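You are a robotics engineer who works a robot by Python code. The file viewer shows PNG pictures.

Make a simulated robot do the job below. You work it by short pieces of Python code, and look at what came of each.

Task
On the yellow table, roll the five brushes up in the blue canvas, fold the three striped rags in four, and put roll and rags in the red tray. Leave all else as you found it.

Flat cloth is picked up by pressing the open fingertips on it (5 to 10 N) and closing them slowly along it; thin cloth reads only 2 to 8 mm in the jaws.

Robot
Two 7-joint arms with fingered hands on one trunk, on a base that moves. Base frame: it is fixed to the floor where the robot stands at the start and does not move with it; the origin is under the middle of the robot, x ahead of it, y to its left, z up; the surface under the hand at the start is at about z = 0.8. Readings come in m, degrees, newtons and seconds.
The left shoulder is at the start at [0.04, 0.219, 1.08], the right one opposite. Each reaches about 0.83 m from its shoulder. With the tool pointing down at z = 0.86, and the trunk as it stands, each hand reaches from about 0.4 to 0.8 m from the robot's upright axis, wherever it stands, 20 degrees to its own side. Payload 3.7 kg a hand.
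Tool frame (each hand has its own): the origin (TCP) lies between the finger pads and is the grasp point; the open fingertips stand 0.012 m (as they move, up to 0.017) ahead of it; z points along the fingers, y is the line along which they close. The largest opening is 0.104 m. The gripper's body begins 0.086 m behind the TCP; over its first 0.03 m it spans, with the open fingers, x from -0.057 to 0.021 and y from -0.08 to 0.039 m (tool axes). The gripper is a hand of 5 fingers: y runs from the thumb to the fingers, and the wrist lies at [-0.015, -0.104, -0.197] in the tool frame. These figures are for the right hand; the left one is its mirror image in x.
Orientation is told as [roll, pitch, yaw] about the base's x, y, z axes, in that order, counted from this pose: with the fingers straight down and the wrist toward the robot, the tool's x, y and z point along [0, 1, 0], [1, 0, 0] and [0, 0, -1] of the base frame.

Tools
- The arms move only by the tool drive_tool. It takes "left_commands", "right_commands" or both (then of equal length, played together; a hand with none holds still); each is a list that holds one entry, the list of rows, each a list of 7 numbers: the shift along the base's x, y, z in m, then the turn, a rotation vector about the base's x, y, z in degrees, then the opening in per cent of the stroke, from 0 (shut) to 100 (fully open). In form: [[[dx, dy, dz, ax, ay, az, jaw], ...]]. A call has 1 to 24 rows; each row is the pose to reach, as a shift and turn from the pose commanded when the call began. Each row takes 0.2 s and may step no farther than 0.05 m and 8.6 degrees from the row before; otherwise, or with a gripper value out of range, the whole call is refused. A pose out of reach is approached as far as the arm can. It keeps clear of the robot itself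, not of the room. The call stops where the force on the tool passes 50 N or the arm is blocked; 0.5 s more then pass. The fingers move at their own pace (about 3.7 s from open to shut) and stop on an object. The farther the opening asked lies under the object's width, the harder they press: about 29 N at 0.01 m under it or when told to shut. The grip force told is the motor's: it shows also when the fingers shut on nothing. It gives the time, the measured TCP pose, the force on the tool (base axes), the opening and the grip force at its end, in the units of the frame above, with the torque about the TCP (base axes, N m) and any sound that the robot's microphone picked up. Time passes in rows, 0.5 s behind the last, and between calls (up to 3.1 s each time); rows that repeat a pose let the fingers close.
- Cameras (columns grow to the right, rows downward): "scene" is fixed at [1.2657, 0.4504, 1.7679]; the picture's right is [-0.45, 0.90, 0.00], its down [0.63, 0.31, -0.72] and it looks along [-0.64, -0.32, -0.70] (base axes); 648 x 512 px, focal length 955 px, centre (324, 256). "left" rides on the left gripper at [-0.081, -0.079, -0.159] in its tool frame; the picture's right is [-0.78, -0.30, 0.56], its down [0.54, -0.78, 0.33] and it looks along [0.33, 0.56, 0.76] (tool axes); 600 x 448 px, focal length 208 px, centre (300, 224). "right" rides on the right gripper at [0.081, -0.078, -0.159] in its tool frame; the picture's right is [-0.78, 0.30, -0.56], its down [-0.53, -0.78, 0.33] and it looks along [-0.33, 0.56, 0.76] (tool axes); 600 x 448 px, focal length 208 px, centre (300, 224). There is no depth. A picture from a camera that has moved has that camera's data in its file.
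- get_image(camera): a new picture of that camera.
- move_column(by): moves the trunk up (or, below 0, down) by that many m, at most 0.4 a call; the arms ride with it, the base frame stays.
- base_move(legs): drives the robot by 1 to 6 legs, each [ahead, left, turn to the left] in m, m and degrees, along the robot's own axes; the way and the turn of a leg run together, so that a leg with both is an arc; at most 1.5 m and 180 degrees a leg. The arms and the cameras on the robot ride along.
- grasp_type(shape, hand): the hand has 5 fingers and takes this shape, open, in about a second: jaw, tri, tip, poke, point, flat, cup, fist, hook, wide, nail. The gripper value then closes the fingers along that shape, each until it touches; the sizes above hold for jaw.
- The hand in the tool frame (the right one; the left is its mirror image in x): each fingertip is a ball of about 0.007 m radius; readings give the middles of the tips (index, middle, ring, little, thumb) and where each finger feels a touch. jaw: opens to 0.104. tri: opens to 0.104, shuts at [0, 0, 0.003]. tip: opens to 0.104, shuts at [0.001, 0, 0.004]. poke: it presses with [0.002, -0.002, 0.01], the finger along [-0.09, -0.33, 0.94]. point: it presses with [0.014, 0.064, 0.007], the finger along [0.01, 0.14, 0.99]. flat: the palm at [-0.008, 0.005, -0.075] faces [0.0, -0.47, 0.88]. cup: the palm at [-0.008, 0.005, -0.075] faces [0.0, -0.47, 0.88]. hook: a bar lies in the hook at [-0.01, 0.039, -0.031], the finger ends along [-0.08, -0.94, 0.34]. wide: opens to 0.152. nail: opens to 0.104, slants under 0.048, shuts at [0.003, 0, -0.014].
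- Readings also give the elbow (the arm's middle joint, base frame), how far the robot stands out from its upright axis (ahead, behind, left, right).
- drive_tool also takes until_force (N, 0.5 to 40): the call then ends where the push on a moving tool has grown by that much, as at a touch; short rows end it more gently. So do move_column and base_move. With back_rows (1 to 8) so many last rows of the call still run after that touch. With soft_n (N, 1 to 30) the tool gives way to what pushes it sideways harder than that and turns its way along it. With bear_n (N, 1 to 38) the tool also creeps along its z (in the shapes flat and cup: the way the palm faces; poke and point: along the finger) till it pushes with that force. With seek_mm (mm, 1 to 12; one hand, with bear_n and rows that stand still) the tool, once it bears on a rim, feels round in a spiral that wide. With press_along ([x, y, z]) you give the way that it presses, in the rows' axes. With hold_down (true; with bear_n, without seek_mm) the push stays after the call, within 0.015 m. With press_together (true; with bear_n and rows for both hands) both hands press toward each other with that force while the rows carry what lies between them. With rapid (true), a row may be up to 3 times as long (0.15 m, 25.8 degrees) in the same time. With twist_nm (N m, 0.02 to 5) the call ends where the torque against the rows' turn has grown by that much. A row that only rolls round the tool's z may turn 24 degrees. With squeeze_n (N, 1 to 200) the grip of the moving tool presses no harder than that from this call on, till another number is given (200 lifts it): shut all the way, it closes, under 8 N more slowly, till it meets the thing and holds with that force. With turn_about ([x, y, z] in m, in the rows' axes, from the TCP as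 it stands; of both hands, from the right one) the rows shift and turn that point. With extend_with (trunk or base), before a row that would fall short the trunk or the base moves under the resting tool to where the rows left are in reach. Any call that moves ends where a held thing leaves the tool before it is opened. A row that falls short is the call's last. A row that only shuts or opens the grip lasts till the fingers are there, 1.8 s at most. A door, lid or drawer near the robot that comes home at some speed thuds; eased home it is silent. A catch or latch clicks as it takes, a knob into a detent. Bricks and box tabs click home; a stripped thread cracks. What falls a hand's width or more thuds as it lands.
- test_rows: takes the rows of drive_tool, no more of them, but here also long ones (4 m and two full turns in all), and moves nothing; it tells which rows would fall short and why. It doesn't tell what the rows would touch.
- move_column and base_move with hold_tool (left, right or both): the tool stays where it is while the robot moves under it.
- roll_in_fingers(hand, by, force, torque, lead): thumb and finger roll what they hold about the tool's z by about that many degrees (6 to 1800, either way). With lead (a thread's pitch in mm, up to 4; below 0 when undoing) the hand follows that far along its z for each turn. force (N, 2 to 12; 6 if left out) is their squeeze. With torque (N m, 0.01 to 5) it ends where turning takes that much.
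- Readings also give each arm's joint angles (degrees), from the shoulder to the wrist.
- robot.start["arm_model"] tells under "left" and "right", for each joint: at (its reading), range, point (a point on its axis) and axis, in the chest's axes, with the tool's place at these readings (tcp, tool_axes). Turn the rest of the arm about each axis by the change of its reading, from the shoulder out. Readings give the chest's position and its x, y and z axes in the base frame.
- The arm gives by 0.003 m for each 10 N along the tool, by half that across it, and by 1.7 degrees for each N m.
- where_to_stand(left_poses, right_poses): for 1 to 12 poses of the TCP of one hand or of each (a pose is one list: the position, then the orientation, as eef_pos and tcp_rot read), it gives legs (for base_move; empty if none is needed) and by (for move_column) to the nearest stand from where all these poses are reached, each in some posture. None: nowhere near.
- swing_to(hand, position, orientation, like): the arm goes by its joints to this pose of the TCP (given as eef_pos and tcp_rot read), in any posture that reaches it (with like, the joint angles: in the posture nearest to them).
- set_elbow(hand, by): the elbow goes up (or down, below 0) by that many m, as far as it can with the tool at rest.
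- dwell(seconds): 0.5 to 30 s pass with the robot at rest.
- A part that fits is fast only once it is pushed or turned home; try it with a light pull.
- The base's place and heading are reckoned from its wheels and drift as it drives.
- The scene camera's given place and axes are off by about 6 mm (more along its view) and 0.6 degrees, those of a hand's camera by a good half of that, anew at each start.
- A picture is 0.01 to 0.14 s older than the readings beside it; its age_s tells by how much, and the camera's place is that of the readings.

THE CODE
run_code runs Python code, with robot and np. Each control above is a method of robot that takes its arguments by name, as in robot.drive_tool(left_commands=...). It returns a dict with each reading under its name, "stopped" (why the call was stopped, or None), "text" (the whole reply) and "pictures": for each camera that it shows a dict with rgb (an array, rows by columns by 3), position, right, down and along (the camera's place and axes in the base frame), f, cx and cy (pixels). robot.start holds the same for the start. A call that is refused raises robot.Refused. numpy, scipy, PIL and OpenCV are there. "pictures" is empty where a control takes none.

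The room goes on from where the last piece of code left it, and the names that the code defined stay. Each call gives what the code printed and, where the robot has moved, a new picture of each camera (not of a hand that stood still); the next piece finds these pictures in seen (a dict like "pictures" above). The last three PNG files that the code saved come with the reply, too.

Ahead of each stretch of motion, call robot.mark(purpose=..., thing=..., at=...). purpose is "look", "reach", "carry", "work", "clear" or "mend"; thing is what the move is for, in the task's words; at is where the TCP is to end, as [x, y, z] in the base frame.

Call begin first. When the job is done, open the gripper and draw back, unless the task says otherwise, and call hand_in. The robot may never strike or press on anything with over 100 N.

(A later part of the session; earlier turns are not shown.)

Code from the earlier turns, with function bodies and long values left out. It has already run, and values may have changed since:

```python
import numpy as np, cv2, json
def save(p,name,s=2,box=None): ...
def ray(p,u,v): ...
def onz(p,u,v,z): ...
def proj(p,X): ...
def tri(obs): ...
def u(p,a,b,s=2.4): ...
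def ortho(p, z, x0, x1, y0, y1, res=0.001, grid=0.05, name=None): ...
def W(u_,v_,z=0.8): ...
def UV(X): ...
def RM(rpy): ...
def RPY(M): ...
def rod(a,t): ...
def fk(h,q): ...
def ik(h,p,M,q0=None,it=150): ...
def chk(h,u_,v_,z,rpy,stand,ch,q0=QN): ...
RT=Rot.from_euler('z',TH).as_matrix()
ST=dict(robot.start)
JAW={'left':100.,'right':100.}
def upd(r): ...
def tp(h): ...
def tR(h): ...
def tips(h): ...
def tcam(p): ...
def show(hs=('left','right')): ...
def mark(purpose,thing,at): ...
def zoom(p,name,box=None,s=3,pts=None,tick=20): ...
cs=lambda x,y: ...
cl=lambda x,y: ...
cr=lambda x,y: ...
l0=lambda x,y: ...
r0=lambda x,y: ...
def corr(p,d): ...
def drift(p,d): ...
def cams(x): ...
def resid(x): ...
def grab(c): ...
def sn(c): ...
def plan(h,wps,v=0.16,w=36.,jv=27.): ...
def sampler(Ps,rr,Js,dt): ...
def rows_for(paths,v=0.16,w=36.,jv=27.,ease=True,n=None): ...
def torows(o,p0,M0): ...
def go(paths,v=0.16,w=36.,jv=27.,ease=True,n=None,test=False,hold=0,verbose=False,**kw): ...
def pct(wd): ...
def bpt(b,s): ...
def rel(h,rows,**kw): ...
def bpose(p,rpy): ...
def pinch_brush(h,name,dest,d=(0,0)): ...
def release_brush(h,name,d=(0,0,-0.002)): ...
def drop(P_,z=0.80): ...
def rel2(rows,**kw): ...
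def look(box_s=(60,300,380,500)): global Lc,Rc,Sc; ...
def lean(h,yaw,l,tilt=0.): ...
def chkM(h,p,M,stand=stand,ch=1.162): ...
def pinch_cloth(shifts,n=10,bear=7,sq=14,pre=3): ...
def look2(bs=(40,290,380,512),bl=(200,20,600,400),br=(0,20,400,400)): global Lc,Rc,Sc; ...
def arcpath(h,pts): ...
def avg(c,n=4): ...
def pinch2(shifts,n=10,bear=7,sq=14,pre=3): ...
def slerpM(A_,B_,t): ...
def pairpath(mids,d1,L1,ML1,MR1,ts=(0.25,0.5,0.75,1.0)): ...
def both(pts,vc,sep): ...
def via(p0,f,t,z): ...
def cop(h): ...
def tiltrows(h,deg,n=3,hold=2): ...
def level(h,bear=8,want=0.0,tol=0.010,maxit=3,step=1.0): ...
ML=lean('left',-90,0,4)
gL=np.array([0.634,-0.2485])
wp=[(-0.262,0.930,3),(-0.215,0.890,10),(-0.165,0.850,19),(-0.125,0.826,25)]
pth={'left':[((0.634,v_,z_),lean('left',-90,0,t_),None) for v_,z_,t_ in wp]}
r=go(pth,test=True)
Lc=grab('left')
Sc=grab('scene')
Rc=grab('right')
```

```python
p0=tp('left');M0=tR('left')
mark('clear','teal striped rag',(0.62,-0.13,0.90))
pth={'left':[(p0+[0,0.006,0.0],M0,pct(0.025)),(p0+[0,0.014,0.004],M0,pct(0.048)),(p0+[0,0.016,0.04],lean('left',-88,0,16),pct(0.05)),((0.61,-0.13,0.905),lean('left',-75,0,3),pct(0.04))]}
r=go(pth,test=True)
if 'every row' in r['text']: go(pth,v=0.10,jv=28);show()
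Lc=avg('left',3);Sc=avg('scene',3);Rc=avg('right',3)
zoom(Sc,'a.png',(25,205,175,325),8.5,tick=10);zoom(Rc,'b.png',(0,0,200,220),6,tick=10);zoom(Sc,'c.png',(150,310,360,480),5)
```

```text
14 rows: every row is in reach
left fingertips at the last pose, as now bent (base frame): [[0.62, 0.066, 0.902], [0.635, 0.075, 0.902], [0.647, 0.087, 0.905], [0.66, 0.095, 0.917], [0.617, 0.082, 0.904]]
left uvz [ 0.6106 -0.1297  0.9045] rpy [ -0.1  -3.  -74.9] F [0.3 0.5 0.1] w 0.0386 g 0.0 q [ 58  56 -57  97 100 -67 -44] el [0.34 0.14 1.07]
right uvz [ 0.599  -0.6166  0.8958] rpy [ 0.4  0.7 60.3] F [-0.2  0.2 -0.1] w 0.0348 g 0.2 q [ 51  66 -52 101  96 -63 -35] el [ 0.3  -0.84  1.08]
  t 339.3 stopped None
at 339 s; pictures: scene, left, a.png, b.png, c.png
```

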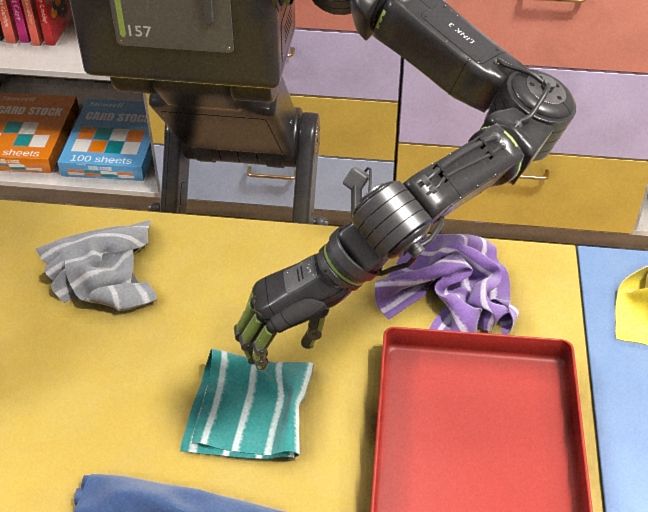

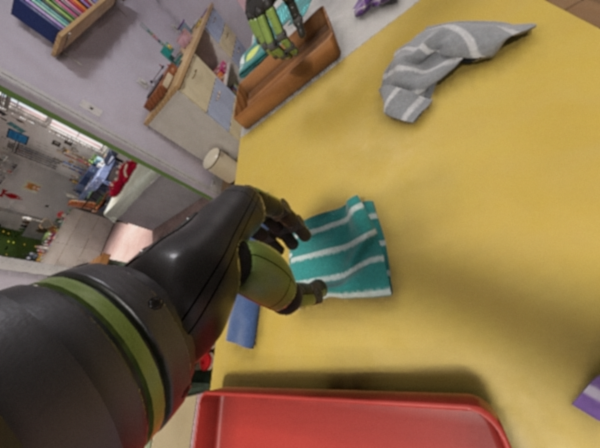

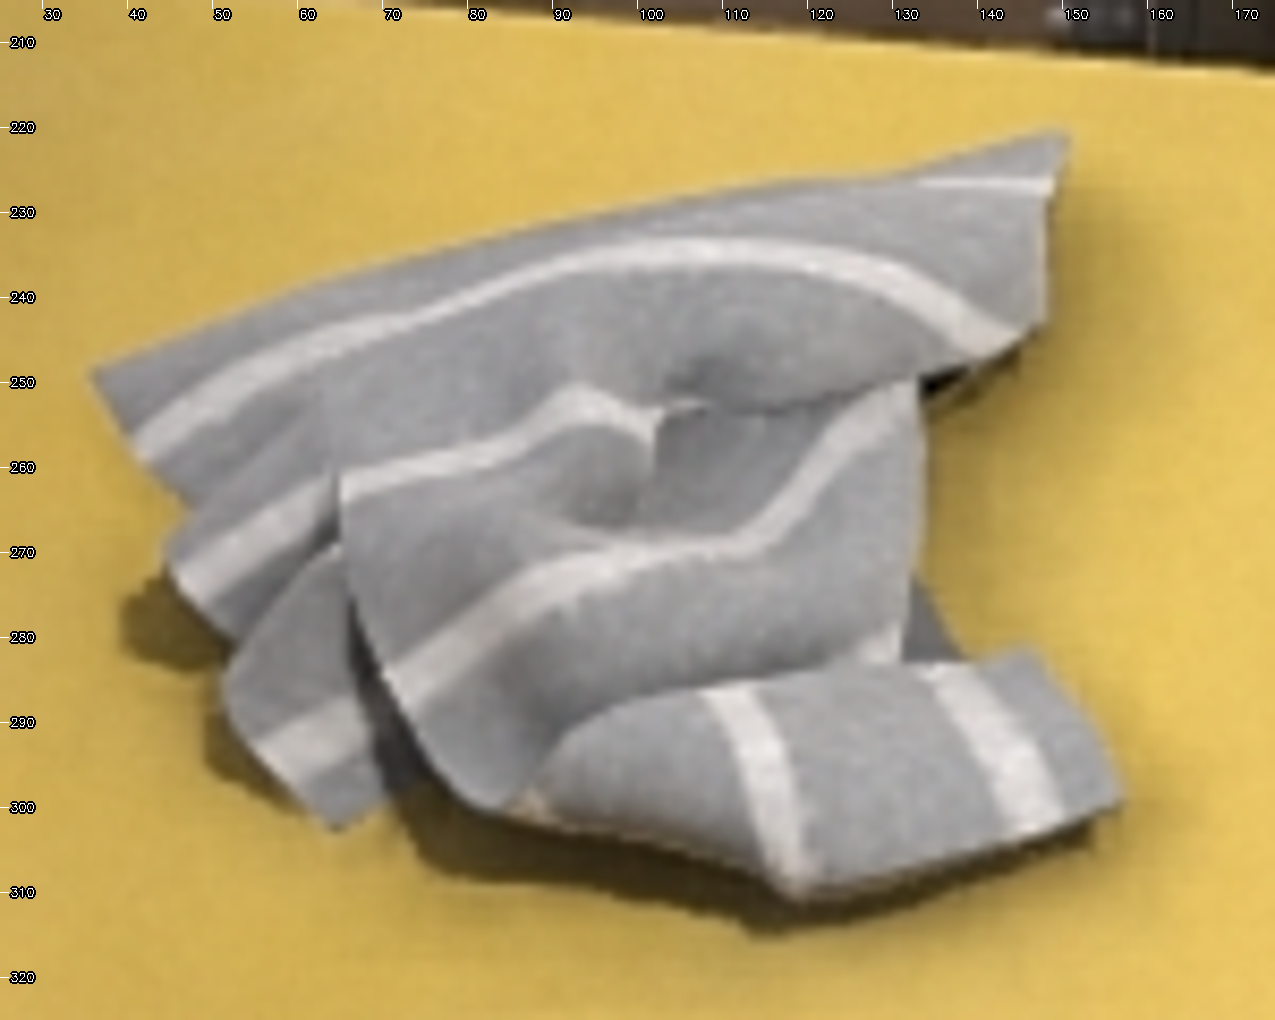

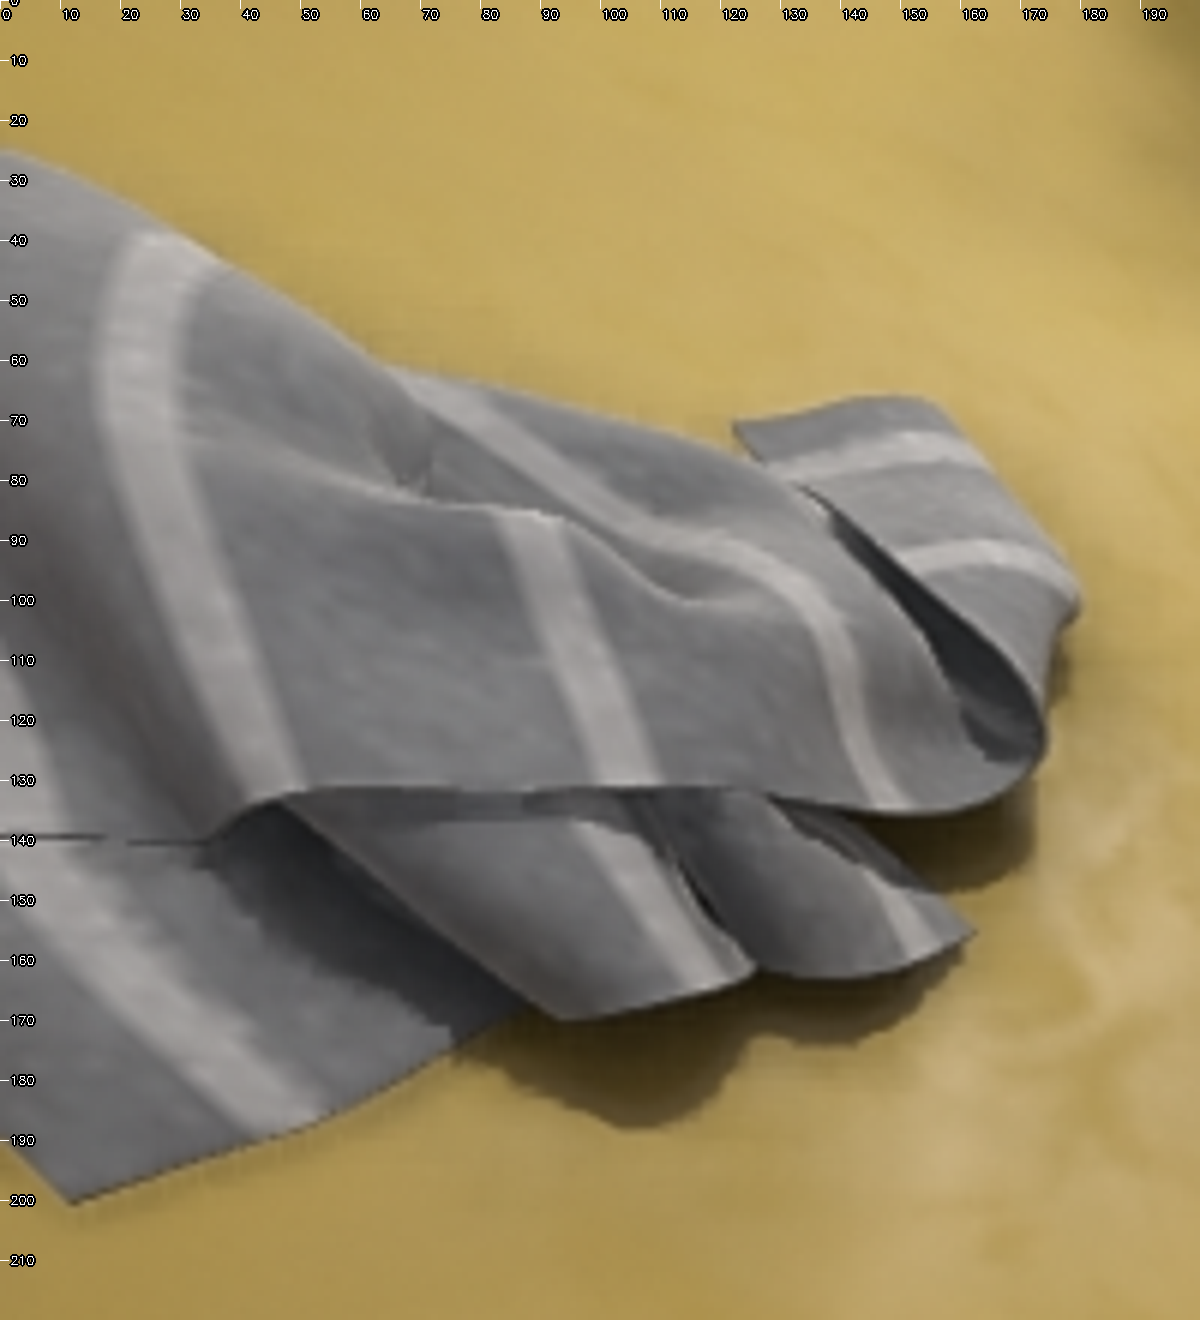

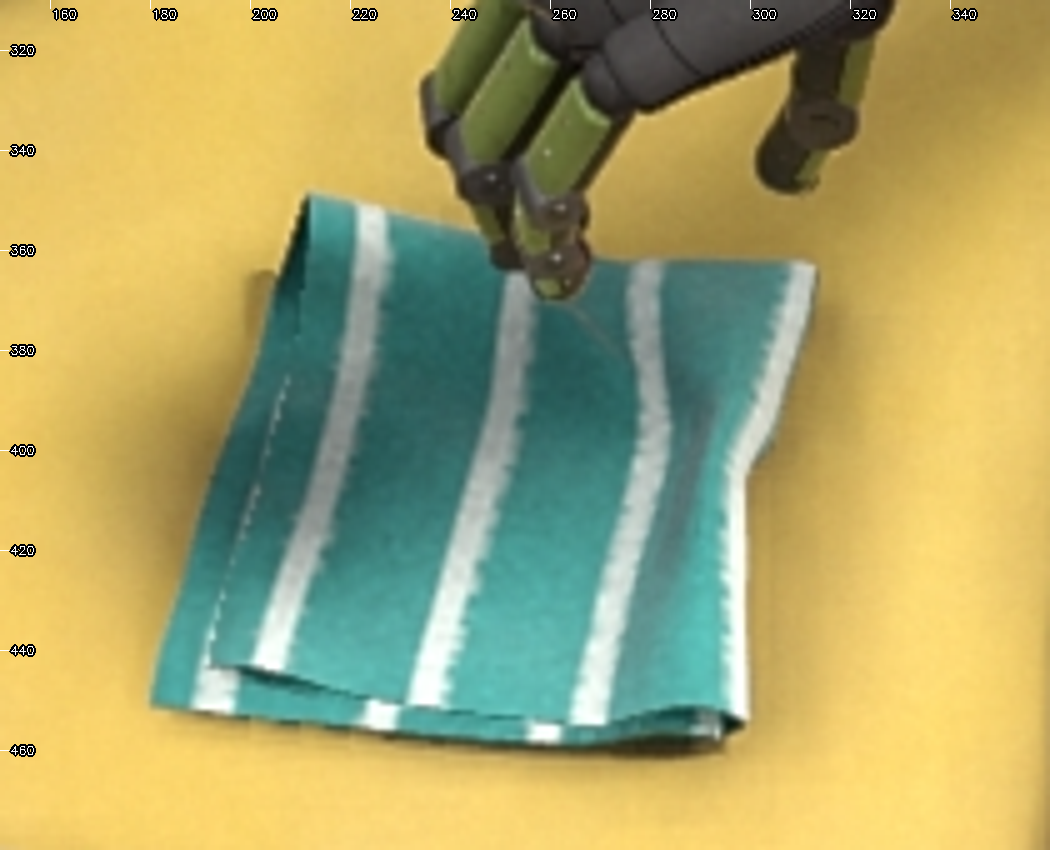

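```python
for nm,s,r_ in [('G2',(35.5,249),(12,200.5)),('s7',(41,257.5),(48,188)),('pleat tip',(44.5,270),(92,170)),('s6',(47.5,274),(117,164)),('G4',(64,302.5),(162.5,155.5)),('G4s',(58,295),(153,159)),('G3',(148,282),(122,70.5)),('top s5',(65,262.5),(104,131)),('top s6',(63,246),(45,133))]:
    print(nm,tri([(Sc,*s),(Rc,*r_)]))
print('near edge',onz(Sc,60,239,0.80),onz(Sc,50,251,0.80),onz(Rc,0,186,0.80),onz(Rc,12,200.5,0.80),onz(Rc,70,177,0.80),'topedge',onz(Rc,0,139,0.803),onz(Rc,34,141,0.803),onz(Rc,48,132,0.82))
print('cabinet foot',onz(Sc,400,216,0.0),onz(Sc,630,234,0.0),onz(Sc,20,196,0.0),onz(Sc,200,203,0.0))
for s_ in [(0.06,-0.34),(0.05,-0.40),(0.03,-0.38)]:
    print(s_,chkM('right',(0.39,-0.505,0.812),lean('right',25,0),s_))
```

```text
G2 (array([ 0.3851, -0.5438,  0.7934]), array([0.0012, 0.0012]))
s7 (array([ 0.403 , -0.5289,  0.7947]), array([0.001, 0.001]))
pleat tip (array([ 0.4325, -0.5099,  0.8033]), array([0.0034, 0.0034]))
s6 (array([ 0.4487, -0.5001,  0.8098]), array([0.0009, 0.0009]))
G4 (array([ 0.4853, -0.4673,  0.7937]), array([0.0005, 0.0005]))
G4s (array([ 0.4766, -0.4779,  0.7984]), array([0.0005, 0.0005]))
G3 (array([ 0.4353, -0.3605,  0.7971]), array([0.0001, 0.0001]))
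top s5 (array([ 0.4378, -0.4753,  0.8249]), array([0.0009, 0.0009]))
top s6 (array([ 0.4023, -0.4903,  0.8224]), array([0.0014, 0.0014]))
near edge [ 0.36790725 -0.51159842  0.8       ] [ 0.39452945 -0.51776812  0.8       ] [ 0.37819293 -0.53375137  0.8       ] [ 0.386594   -0.54548253  0.8       ] [ 0.41532907 -0.51669228  0.8       ] topedge [ 0.37092303 -0.49189435  0.803     ] [ 0.38889689 -0.48740074  0.803     ] [ 0.40149804 -0.48608175  0.82      ]
cabinet foot [-0.64773248 -0.03752151  0.        ] [-6.53301353e-01  5.87329982e-01  2.22044605e-16] [-0.59665751 -1.11370288  0.        ] [-0.63151879 -0.59989945  0.        ]
(0.06, -0.34) ok 0.000 [ 38  64 -74 138  23 -62  56] el [ 0.2  -0.84  1.04]
(0.05, -0.4) ok 0.000 [ 43  50 -77 135  21 -73  60] el [ 0.24 -0.85  1.01]
(0.03, -0.38) ok 0.000 [ 43  53 -75 133  25 -68  56] el [ 0.21 -0.84  1.02]
at 339 s; pictures: none, as the robot has not moved
```

```python
G2=np.array([0.386,-0.543]);en=np.array([-0.62,0.785]);ec=np.array([0.74,0.67])
gA=G2+0.015*en+0.024*ec;MA=lean('right',41,0,0)
mark('reach','grey striped rag',(*gA,0.811))
r=upd(robot.base_move(legs=[[-0.09,0,0]]));print(r['stopped'],RT.T@np.array(ST['chest position']));show()
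pth={'right':[((gA[0]+0.02,gA[1]-0.025,0.875),lean('right',45,0),pct(0.026)),((*gA,0.845),MA,pct(0.025))]}
r=go(pth,test=True)
if 'every row' in r['text']: go(pth);show('right')
Rc=avg('right',2);Sc=avg('scene',2);Lc=avg('left',2)
zoom(Rc,'a.png',(140,140,380,360),5.4,pts=drop(tips('right')),tick=10);zoom(Sc,'b.png',(0,170,175,325),7,pts=np.r_[tips('right'),drop(tips('right'))],tick=10)
```

```text
None [ 0.04631772 -0.3382161   1.1597    ]
left uvz [ 0.5183 -0.13    0.9044] rpy [ -0.1  -3.1 -75. ] F [0.1 0.4 0.1] w 0.0386 g 0.1 q [ 57  56 -57  97 100 -67 -44] el [0.25 0.14 1.07]
right uvz [ 0.5069 -0.6167  0.8964] rpy [ 0.4  0.7 60.2] F [0.1 0.1 0.2] w 0.0348 g 0.0 q [ 51  66 -52 101  96 -63 -35] el [ 0.21 -0.84  1.08]
  t 341.0 stopped None
7 rows: every row is in reach
right fingertips at the last pose, as now bent (base frame): [[0.55, -0.332, 0.841], [0.566, -0.341, 0.841], [0.579, -0.348, 0.844], [0.594, -0.354, 0.857], [0.531, -0.378, 0.842]]
right uvz [ 0.3954 -0.5168  0.8444] rpy [-0.2 -0.1 41.2] F [ 0.   0.1 -0.2] w 0.0273 g 0.0 q [ 35  68 -58 135  48 -54  26] el [ 0.17 -0.85  1.06]
  t 343.5 stopped None
at 344 s; pictures: scene, right, left, a.png, b.png
```

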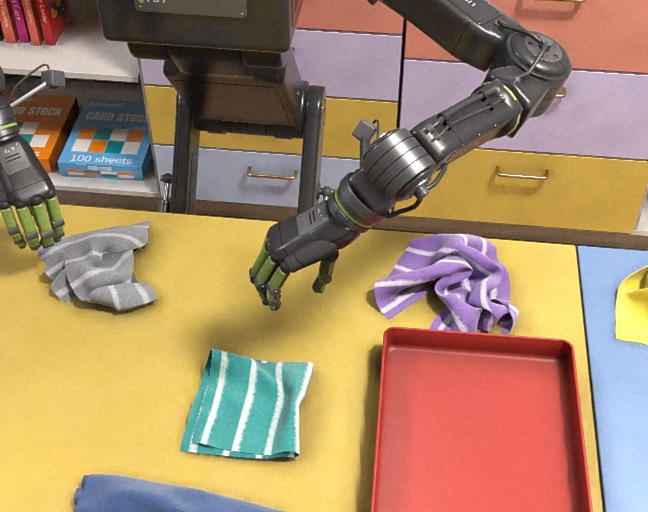

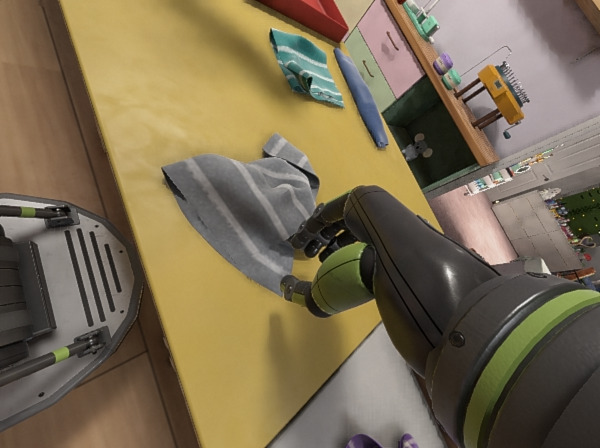

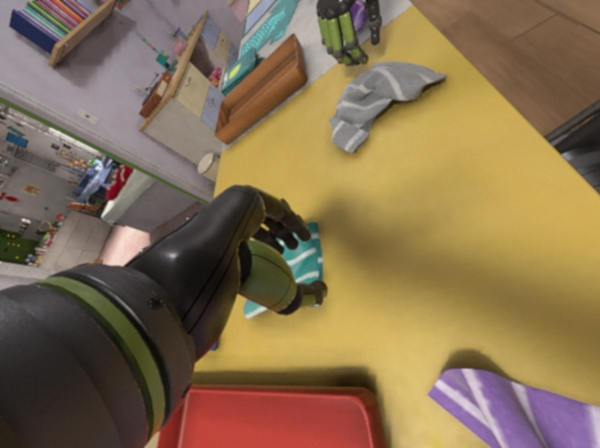

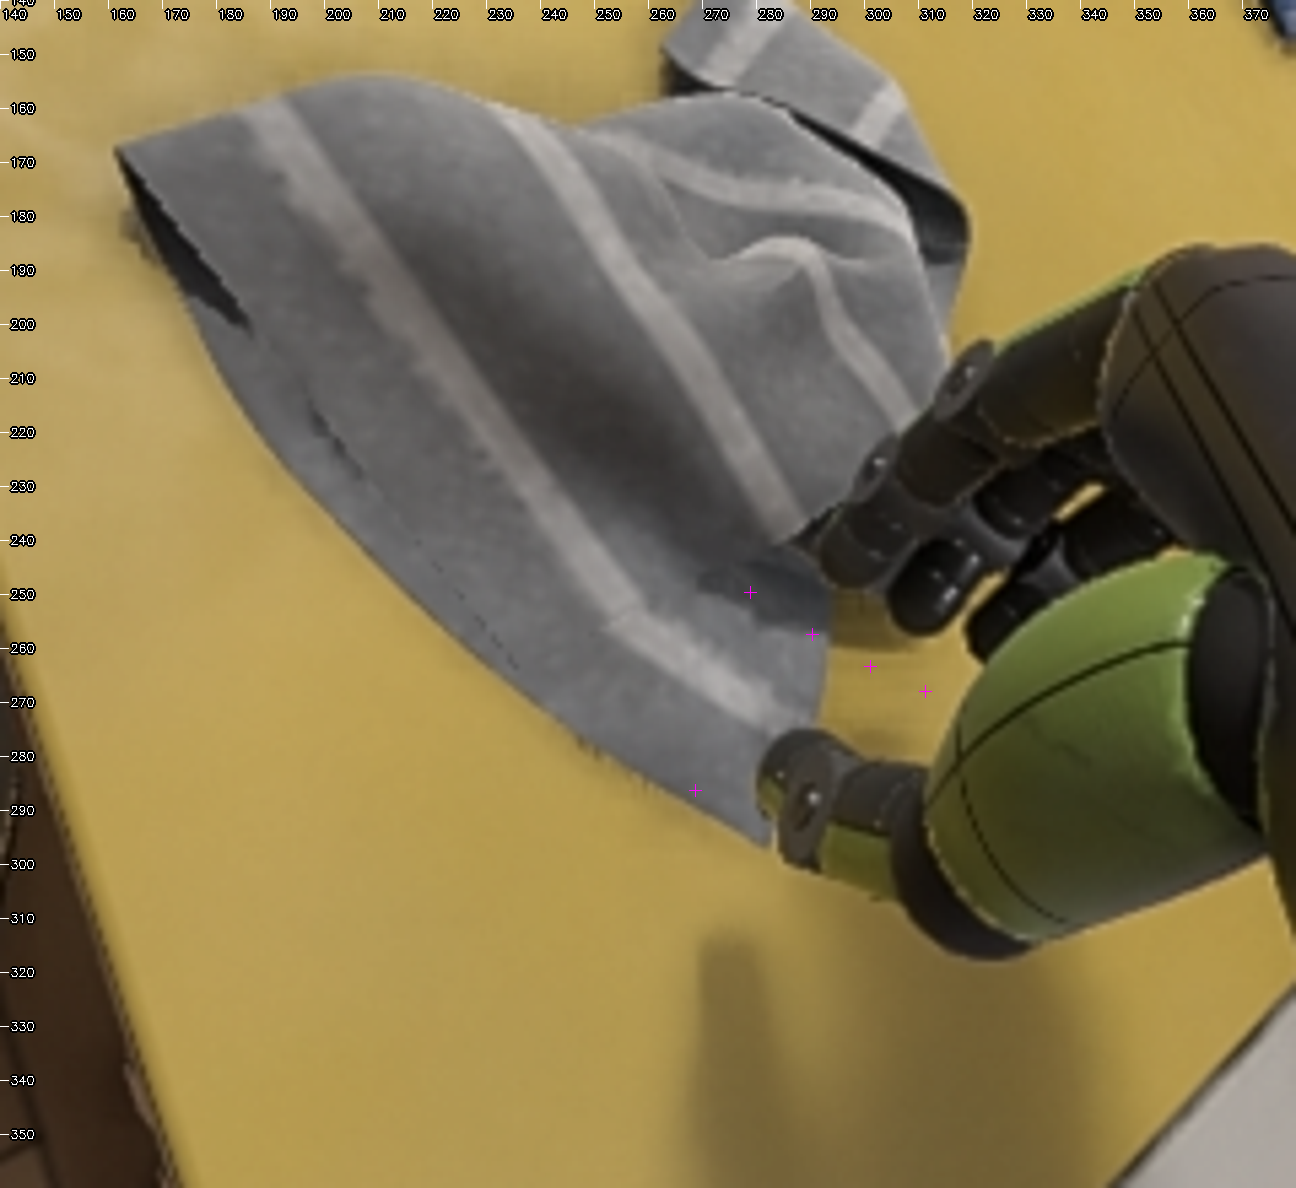

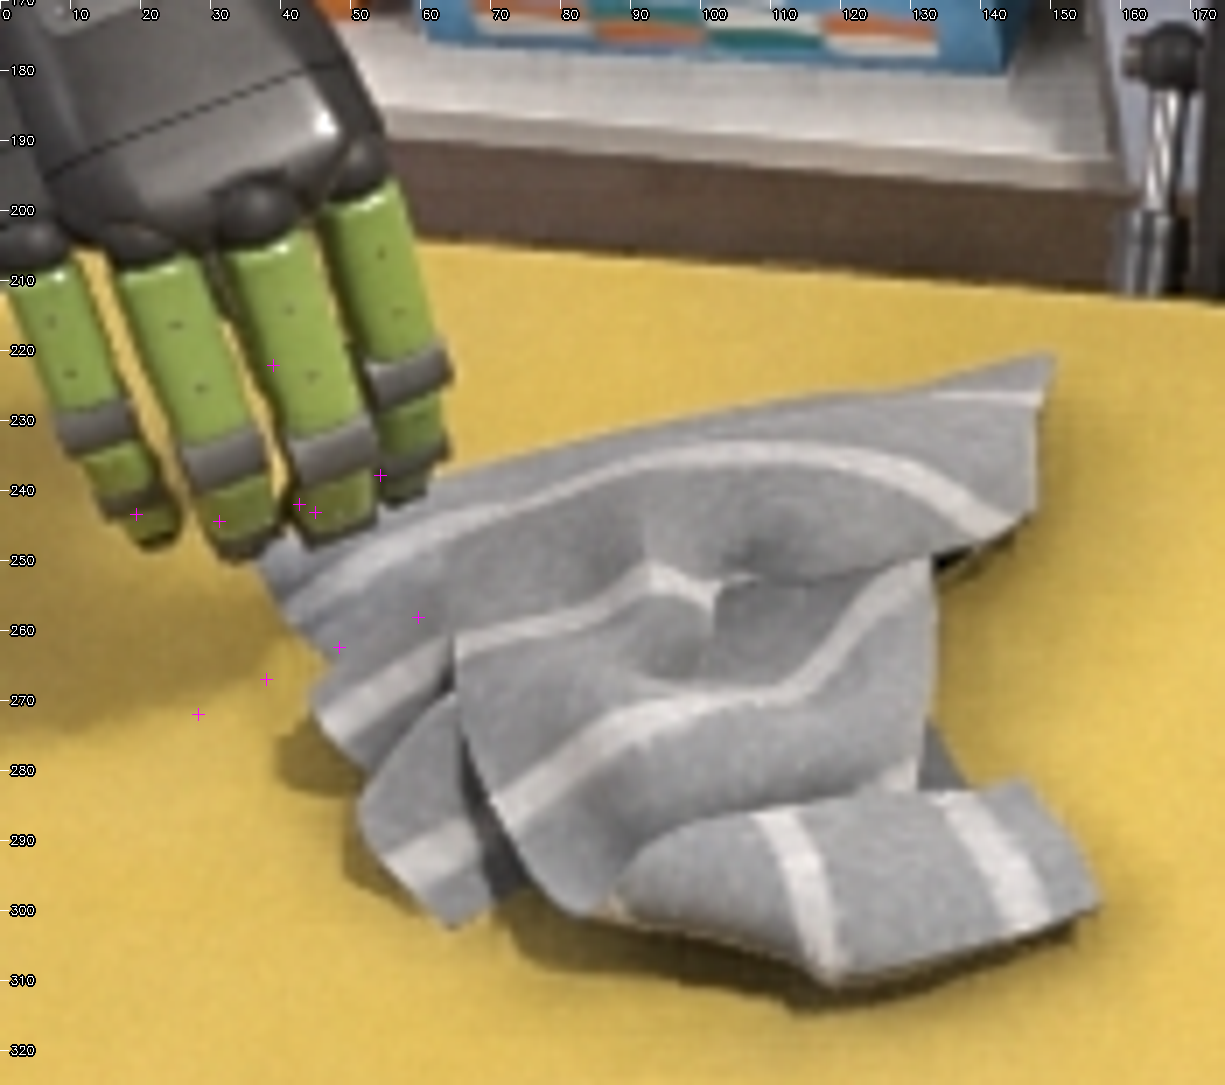

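```python
st=(0.047,-0.338)
for yaw in (0,-20,-35,-50):
  for t in (0,25,45):
    print('R',yaw,t,chkM('right',(0.57,-0.47,1.14),lean('right',yaw,0,t),st))
for zdir in (-30,-10,10,30):
  for roll in (50,65):
    print('L',zdir,roll,chkM('left',(0.55,-0.44,0.92),RM([-roll,0,zdir+90]),st))
```

```text
R 0 0 ok 0.000 [106  37 -79 100  74 -91  61] el [ 0.34 -0.73  1.24]
R 0 25 ok 0.000 [ 94  42 -71 121  43 -90  71] el [ 0.33 -0.76  1.19]
R 0 45 ok 0.000 [ 76  43 -65 132  11 -90  71] el [ 0.32 -0.76  1.11]
R -20 0 ok 0.000 [115  32 -91  97  76 -96  82] el [ 0.34 -0.71  1.28]
R -20 25 ok 0.000 [ 114   32  -95  116   50 -100   97] el [ 0.34 -0.71  1.27]
R -20 45 ok 0.000 [ 113   30 -105  125   28 -108  107] el [ 0.35 -0.7   1.27]
R -35 0 ok 0.000 [ 123   26 -102   93   83  -97   96] el [ 0.33 -0.68  1.32]
R -35 25 ok 0.000 [ 128   20 -113  108   66 -100  114] el [ 0.33 -0.65  1.35]
R -35 45 ok 0.000 [ 132   11 -125  115   55 -105  130] el [ 0.33 -0.6   1.36]
R -50 0 ok 0.000 [ 128   19 -111   87   91  -99  108] el [ 0.33 -0.65  1.34]
R -50 25 ok 0.000 [ 133    9 -122   97   80 -101  122] el [ 0.32 -0.59  1.37]
R -50 45 ok 0.000 [ 134   -2 -131  102   73 -107  134] el [ 0.32 -0.53  1.37]
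L -30 50 ok 0.000 [  34  -11  -61   93  -33 -101  127] el [ 0.27 -0.2   0.91]
L -30 65 ok 0.000 [ 24 -10 -59  95 -49 -86 136] el [ 0.22 -0.19  0.88]
L -10 50 NO 0.011 [  38  -20  -61   78  -38 -112  141] el [ 0.27 -0.24  0.94]
L -10 65 ok 0.000 [  32  -20  -64   77  -52 -105  151] el [ 0.25 -0.24  0.92]
L 10 50 NO 0.078 [  37  -20  -58   72  -41 -112  153] el [ 0.27 -0.24  0.94]
L 10 65 NO 0.060 [  35  -20  -64   70  -51 -112  161] el [ 0.26 -0.24  0.93]
L 30 50 NO 0.144 [  44  -20  -57   59  -29 -112  169] el [ 0.3  -0.24  0.96]
L 30 65 NO 0.134 [  32  -20  -56   68  -57 -112  166] el [ 0.25 -0.24  0.92]
at 344 s; pictures: none, as the robot has not moved
```

```python
G2r=onz(Rc,283,297.5,0.80);nr=onz(Rc,245,275,0.80)-G2r;cr_=onz(Rc,293,258,0.80)-G2r
print(G2r,np.degrees(np.arctan2(nr[1],nr[0])),np.degrees(np.arctan2(cr_[1],cr_[0])),'top edge',onz(Rc,236,265,0.802),onz(Rc,255,254,0.802),onz(Rc,270,246,0.805))
for yaw in (-40,-52):
    print(chkM('right',(0.385,-0.515,0.812),lean('right',yaw,0),st))
pth={'right':[((0.385,-0.515,0.845),lean('right',-50,0),None),((0.385,-0.515,0.812),lean('right',-50,0),None)]}
r=go(pth,test=True);print(r['text'])
for v_ in (-0.33,-0.38):
  for zdir in (-30,-10,10):
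    print('L',v_,zdir,chkM('left',(0.57,v_+0.03,0.92),RM([-60,0,zdir+90]),st))
  for yaw in (0,-20,-35): print('R',v_,yaw,chkM('right',(0.60,v_,1.14),lean('right',yaw,0,10),st))
```

```text
[ 0.39018103 -0.54761847  0.8       ] 128.7028619697028 47.69306949181481 top edge [ 0.35440217 -0.49775525  0.802     ] [ 0.37700094 -0.49410179  0.802     ] [ 0.39528235 -0.49174388  0.805     ]
ok 0.000 [  68   40 -105  134   32 -109  136] el [ 0.32 -0.75  1.06]
ok 0.000 [  76   35 -111  130   45 -109  152] el [ 0.35 -0.72  1.09]
15 rows: every row is in reach
right fingertips at the last pose, as now bent (base frame): [[0.553, -0.363, 0.808], [0.544, -0.378, 0.808], [0.537, -0.392, 0.812], [0.53, -0.407, 0.824], [0.515, -0.348, 0.809]]
every row is in reach
right fingertips at the last pose, as now bent (base frame): [[0.553, -0.363, 0.808], [0.544, -0.378, 0.808], [0.537, -0.392, 0.812], [0.53, -0.407, 0.824], [0.515, -0.348, 0.809]]
L -0.33 -30 ok 0.000 [ 22   9 -47 114 -34 -85 125] el [ 0.21 -0.08  0.87]
L -0.33 -10 ok 0.000 [ 21  -6 -46 102 -53 -96 130] el [ 0.21 -0.17  0.88]
L -0.33 10 ok 0.000 [  24  -20  -41   84  -68 -106  140] el [ 0.22 -0.24  0.9 ]
R -0.33 0 ok 0.000 [105  15 -80  90  59 -90  72] el [ 0.39 -0.62  1.25]
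R -0.33 -20 ok 0.000 [113   7 -92  82  66 -97  91] el [ 0.38 -0.58  1.29]
R -0.33 -35 ok 0.000 [ 120   -1 -103   73   77  -99  102] el [ 0.36 -0.53  1.32]
L -0.38 -30 ok 0.000 [ 24   2 -52 107 -38 -87 127] el [ 0.23 -0.13  0.88]
L -0.38 -10 ok 0.000 [ 24 -12 -50  93 -55 -98 135] el [ 0.22 -0.2   0.89]
L -0.38 10 NO 0.009 [  32  -20  -50   75  -58 -112  149] el [ 0.25 -0.24  0.92]
R -0.38 0 ok 0.000 [104  23 -79  96  59 -90  70] el [ 0.38 -0.66  1.24]
R -0.38 -20 ok 0.000 [113  15 -92  90  65 -96  90] el [ 0.37 -0.62  1.29]
R -0.38 -35 ok 0.000 [ 121    8 -104   82   76  -98  102] el [ 0.36 -0.58  1.32]
at 344 s; pictures: scene
```

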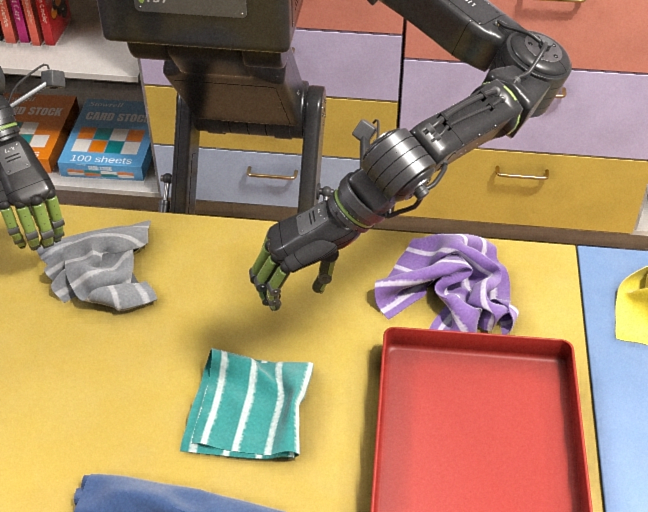

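```python
gA=np.array([0.3865,-0.5130]);MA=lean('right',-51,0,0)
mark('reach','grey striped rag',(*gA,0.811))
pth={'right':[((0.392,-0.516,0.852),lean('right',-5,0),None),((*gA,0.838),MA,pct(0.027))]}
r=go(pth,test=True)
if 'every row' in r['text']: go(pth,w=40);show('right')
Rc=avg('right',2);Sc=avg('scene',2)
zoom(Rc,'a.png',(180,180,380,380),6,pts=drop(tips('right')),tick=10);zoom(Sc,'b.png',(0,170,175,325),7,pts=np.r_[tips('right'),drop(tips('right'))],tick=10)
```

```text
14 rows: every row is in reach
right fingertips at the last pose, as now bent (base frame): [[0.553, -0.361, 0.834], [0.544, -0.376, 0.834], [0.537, -0.39, 0.838], [0.53, -0.405, 0.85], [0.515, -0.345, 0.835]]
right uvz [ 0.386  -0.5119  0.8377] rpy [  0.3  -0.1 -51.1] F [0.  0.  0.1] w 0.0286 g 0.1 q [  73   36 -103  134   45 -115  148] el [ 0.34 -0.73  1.08]
  t 347.3 stopped None
at 347 s; pictures: scene, right, a.png, b.png
```

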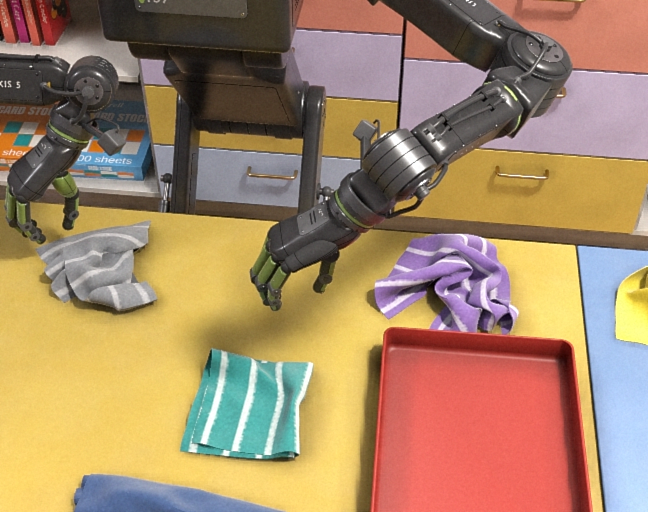

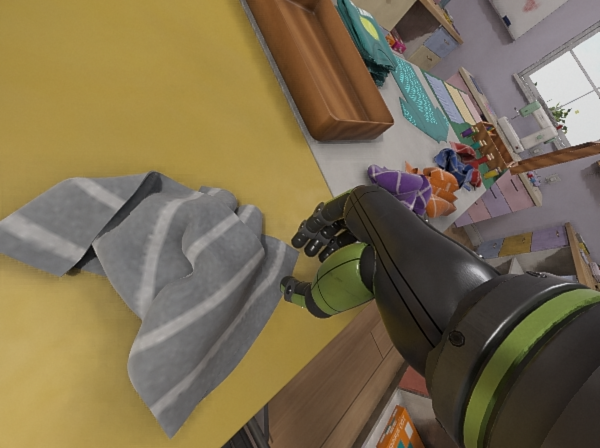

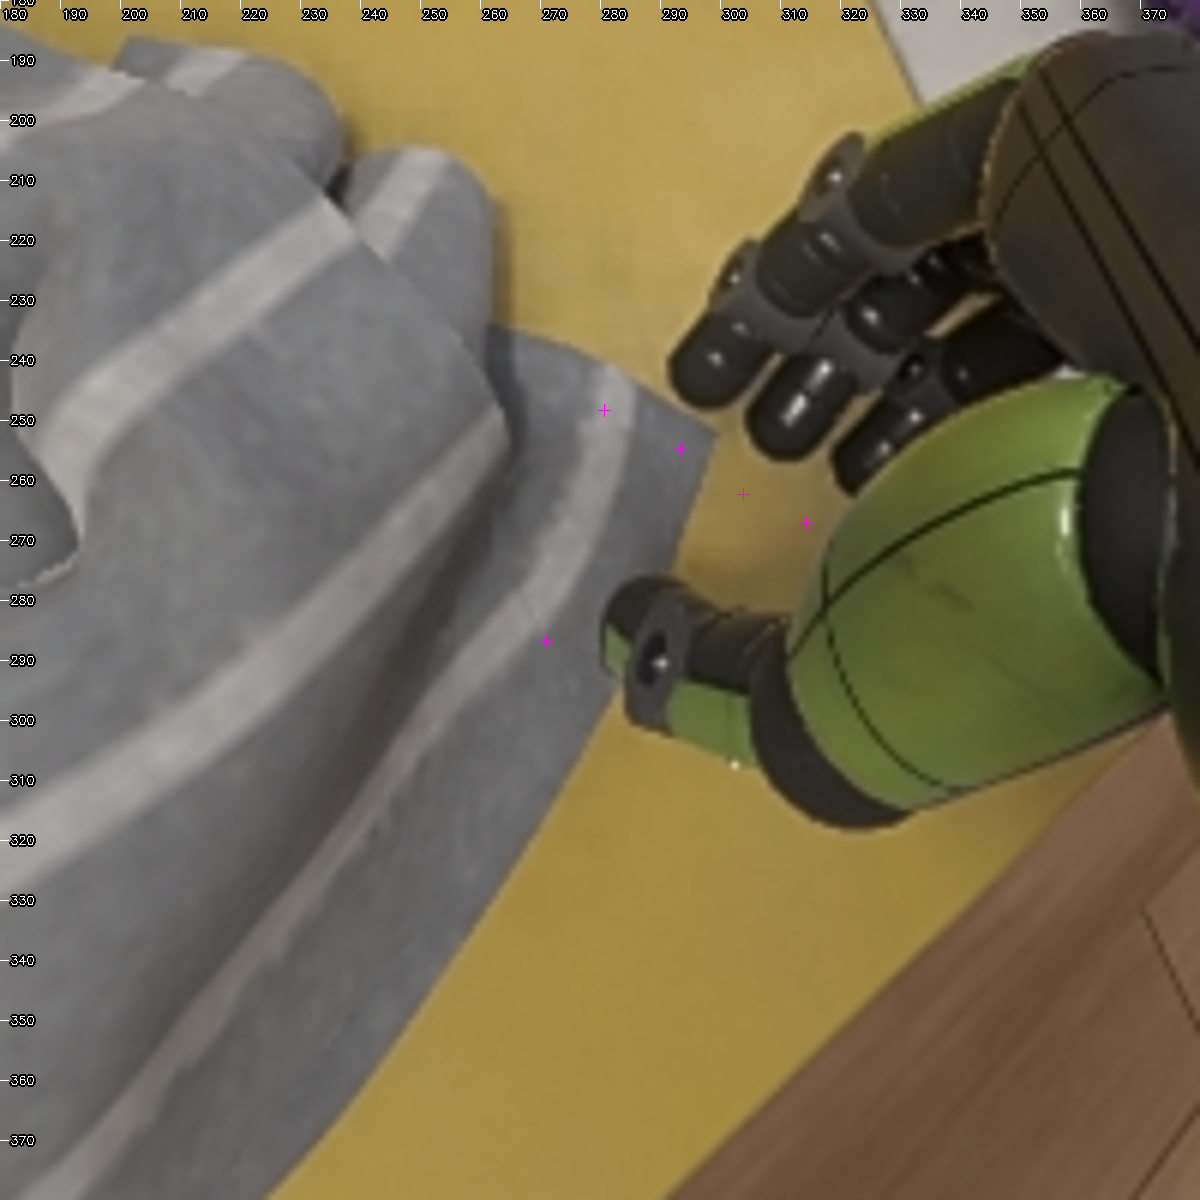

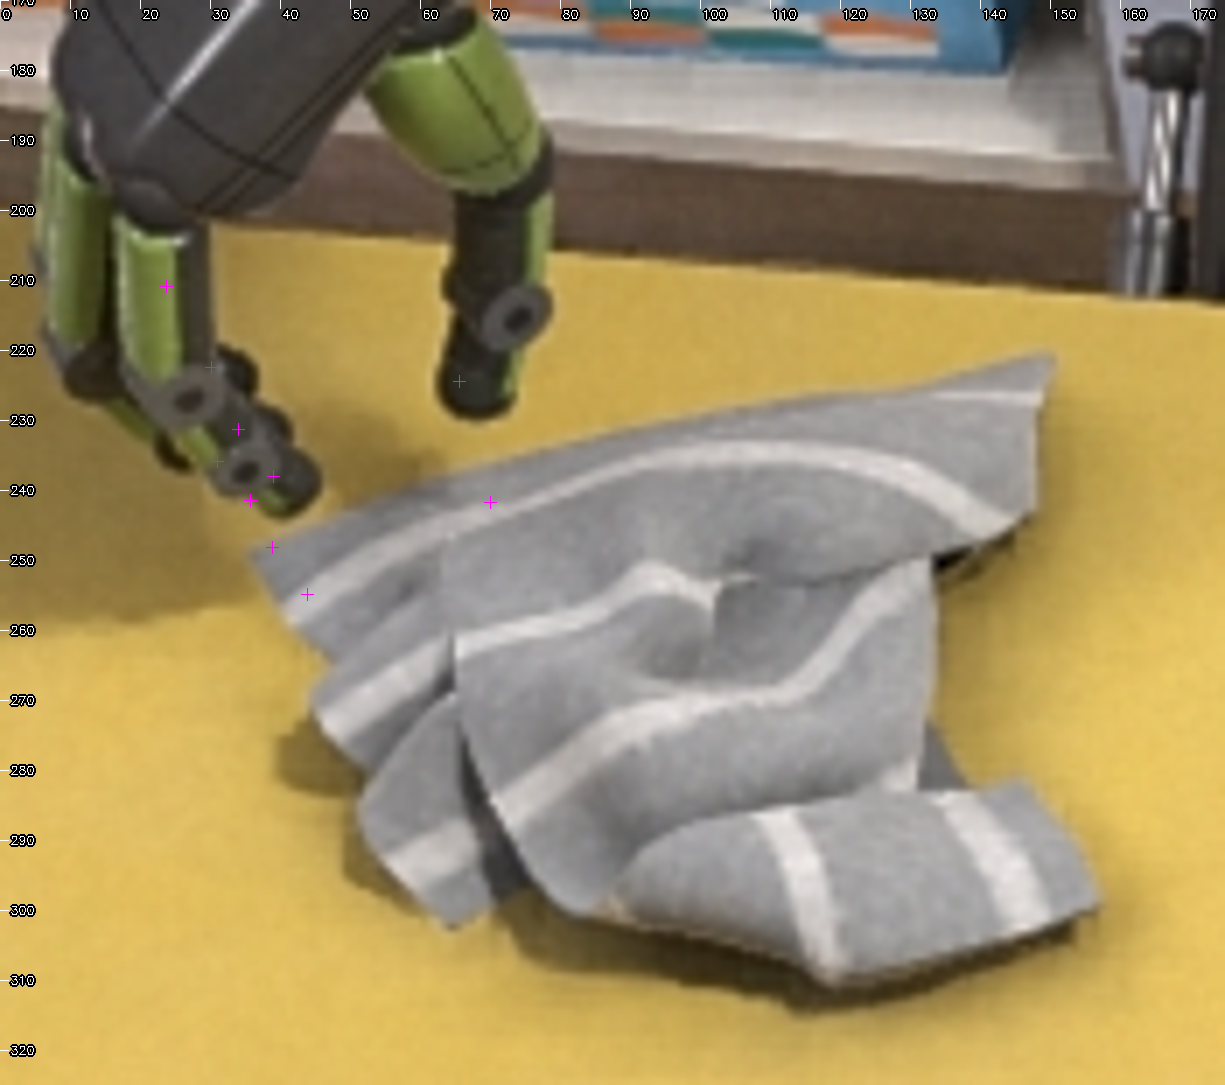

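```python
en=np.array([-0.625,0.78])
gA=np.array([0.3865,-0.5125])-0.003*en
go({'right':[((*gA,0.8112),MA,pct(0.024))]},v=0.04)
j=JAW['right'];rel('right',[(0,0,0,j)]*3,bear_n=8);show('right');c=cop('right');print(c)
if abs(c[0][1])>0.016:
    upd(robot.drive_tool(right_commands=[tiltrows('right',float(-np.sign(c[0][1])*1.2),1,2)],bear_n=8));print(cop('right'))
JAW['right']=pct(ST['right_width'])
r=pinch2({'right':0.007*en},n=9,bear=8,sq=14,pre=0);print(cop('right'))
Rc=grab('right');zoom(Rc,'a.png',(180,180,380,380),6,tick=10)
if ST['right_width']>0.002:
    mark('work','grey striped rag',(0.55,-0.45,1.14))
    p0=tp('right');go({'right':[((p0[0]+0.004,p0[1],0.845),lean('right',-46,0),None)]},v=0.05);show('right')
Rc=grab('right');Sc=grab('scene');zoom(Rc,'b.png',(120,160,380,420),4.6);zoom(Sc,'c.png',(0,170,175,325),7)
```

```text
right uvz [ 0.3882 -0.5143  0.813 ] rpy [ -0.2  -0.2 -51.1] F [-0.9 -0.2  8.4] w 0.0243 g 0.0 q [  73   36 -108  130   43 -112  149] el [ 0.34 -0.73  1.08]
  t 349.7 stopped None
(array([-0.0015,  0.0189]), array([-0.88, -0.39, -8.4 ]), array([-0.155, -0.022,  0.03 ]))
(array([-0.0004,  0.0195]), array([ 0.58,  1.43, -6.37]), array([-0.139,  0.003,  0.03 ]))
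right uvz [ 0.3851 -0.5094  0.812 ] rpy [  0.1  -1.3 -51.1] F [ 0.4 -1.7  9.4] w 0.0073 g 13.7 q [  72   34 -108  130   42 -113  151] el [ 0.34 -0.72  1.07]
  t 353.7 stopped None
right [[0.0057, 0.0102, 0.0036], [-0.0116, 0.0074, 0.002], [0.0005, -0.0032, 0.0004]]
(array([0.003 , 0.0117]), array([-0.78,  1.77, -9.36]), array([-0.128,  0.02 ,  0.03 ]))
right uvz [ 0.387  -0.5087  0.8419] rpy [ -0.3   0.4 -45.8] F [0.2 0.3 0.1] w 0.0065 g 13.9 q [  76   37 -105  135   45 -112  144] el [ 0.34 -0.73  1.09]
  t 355.0 stopped None
at 355 s; pictures: scene, right, a.png, b.png, c.png
```

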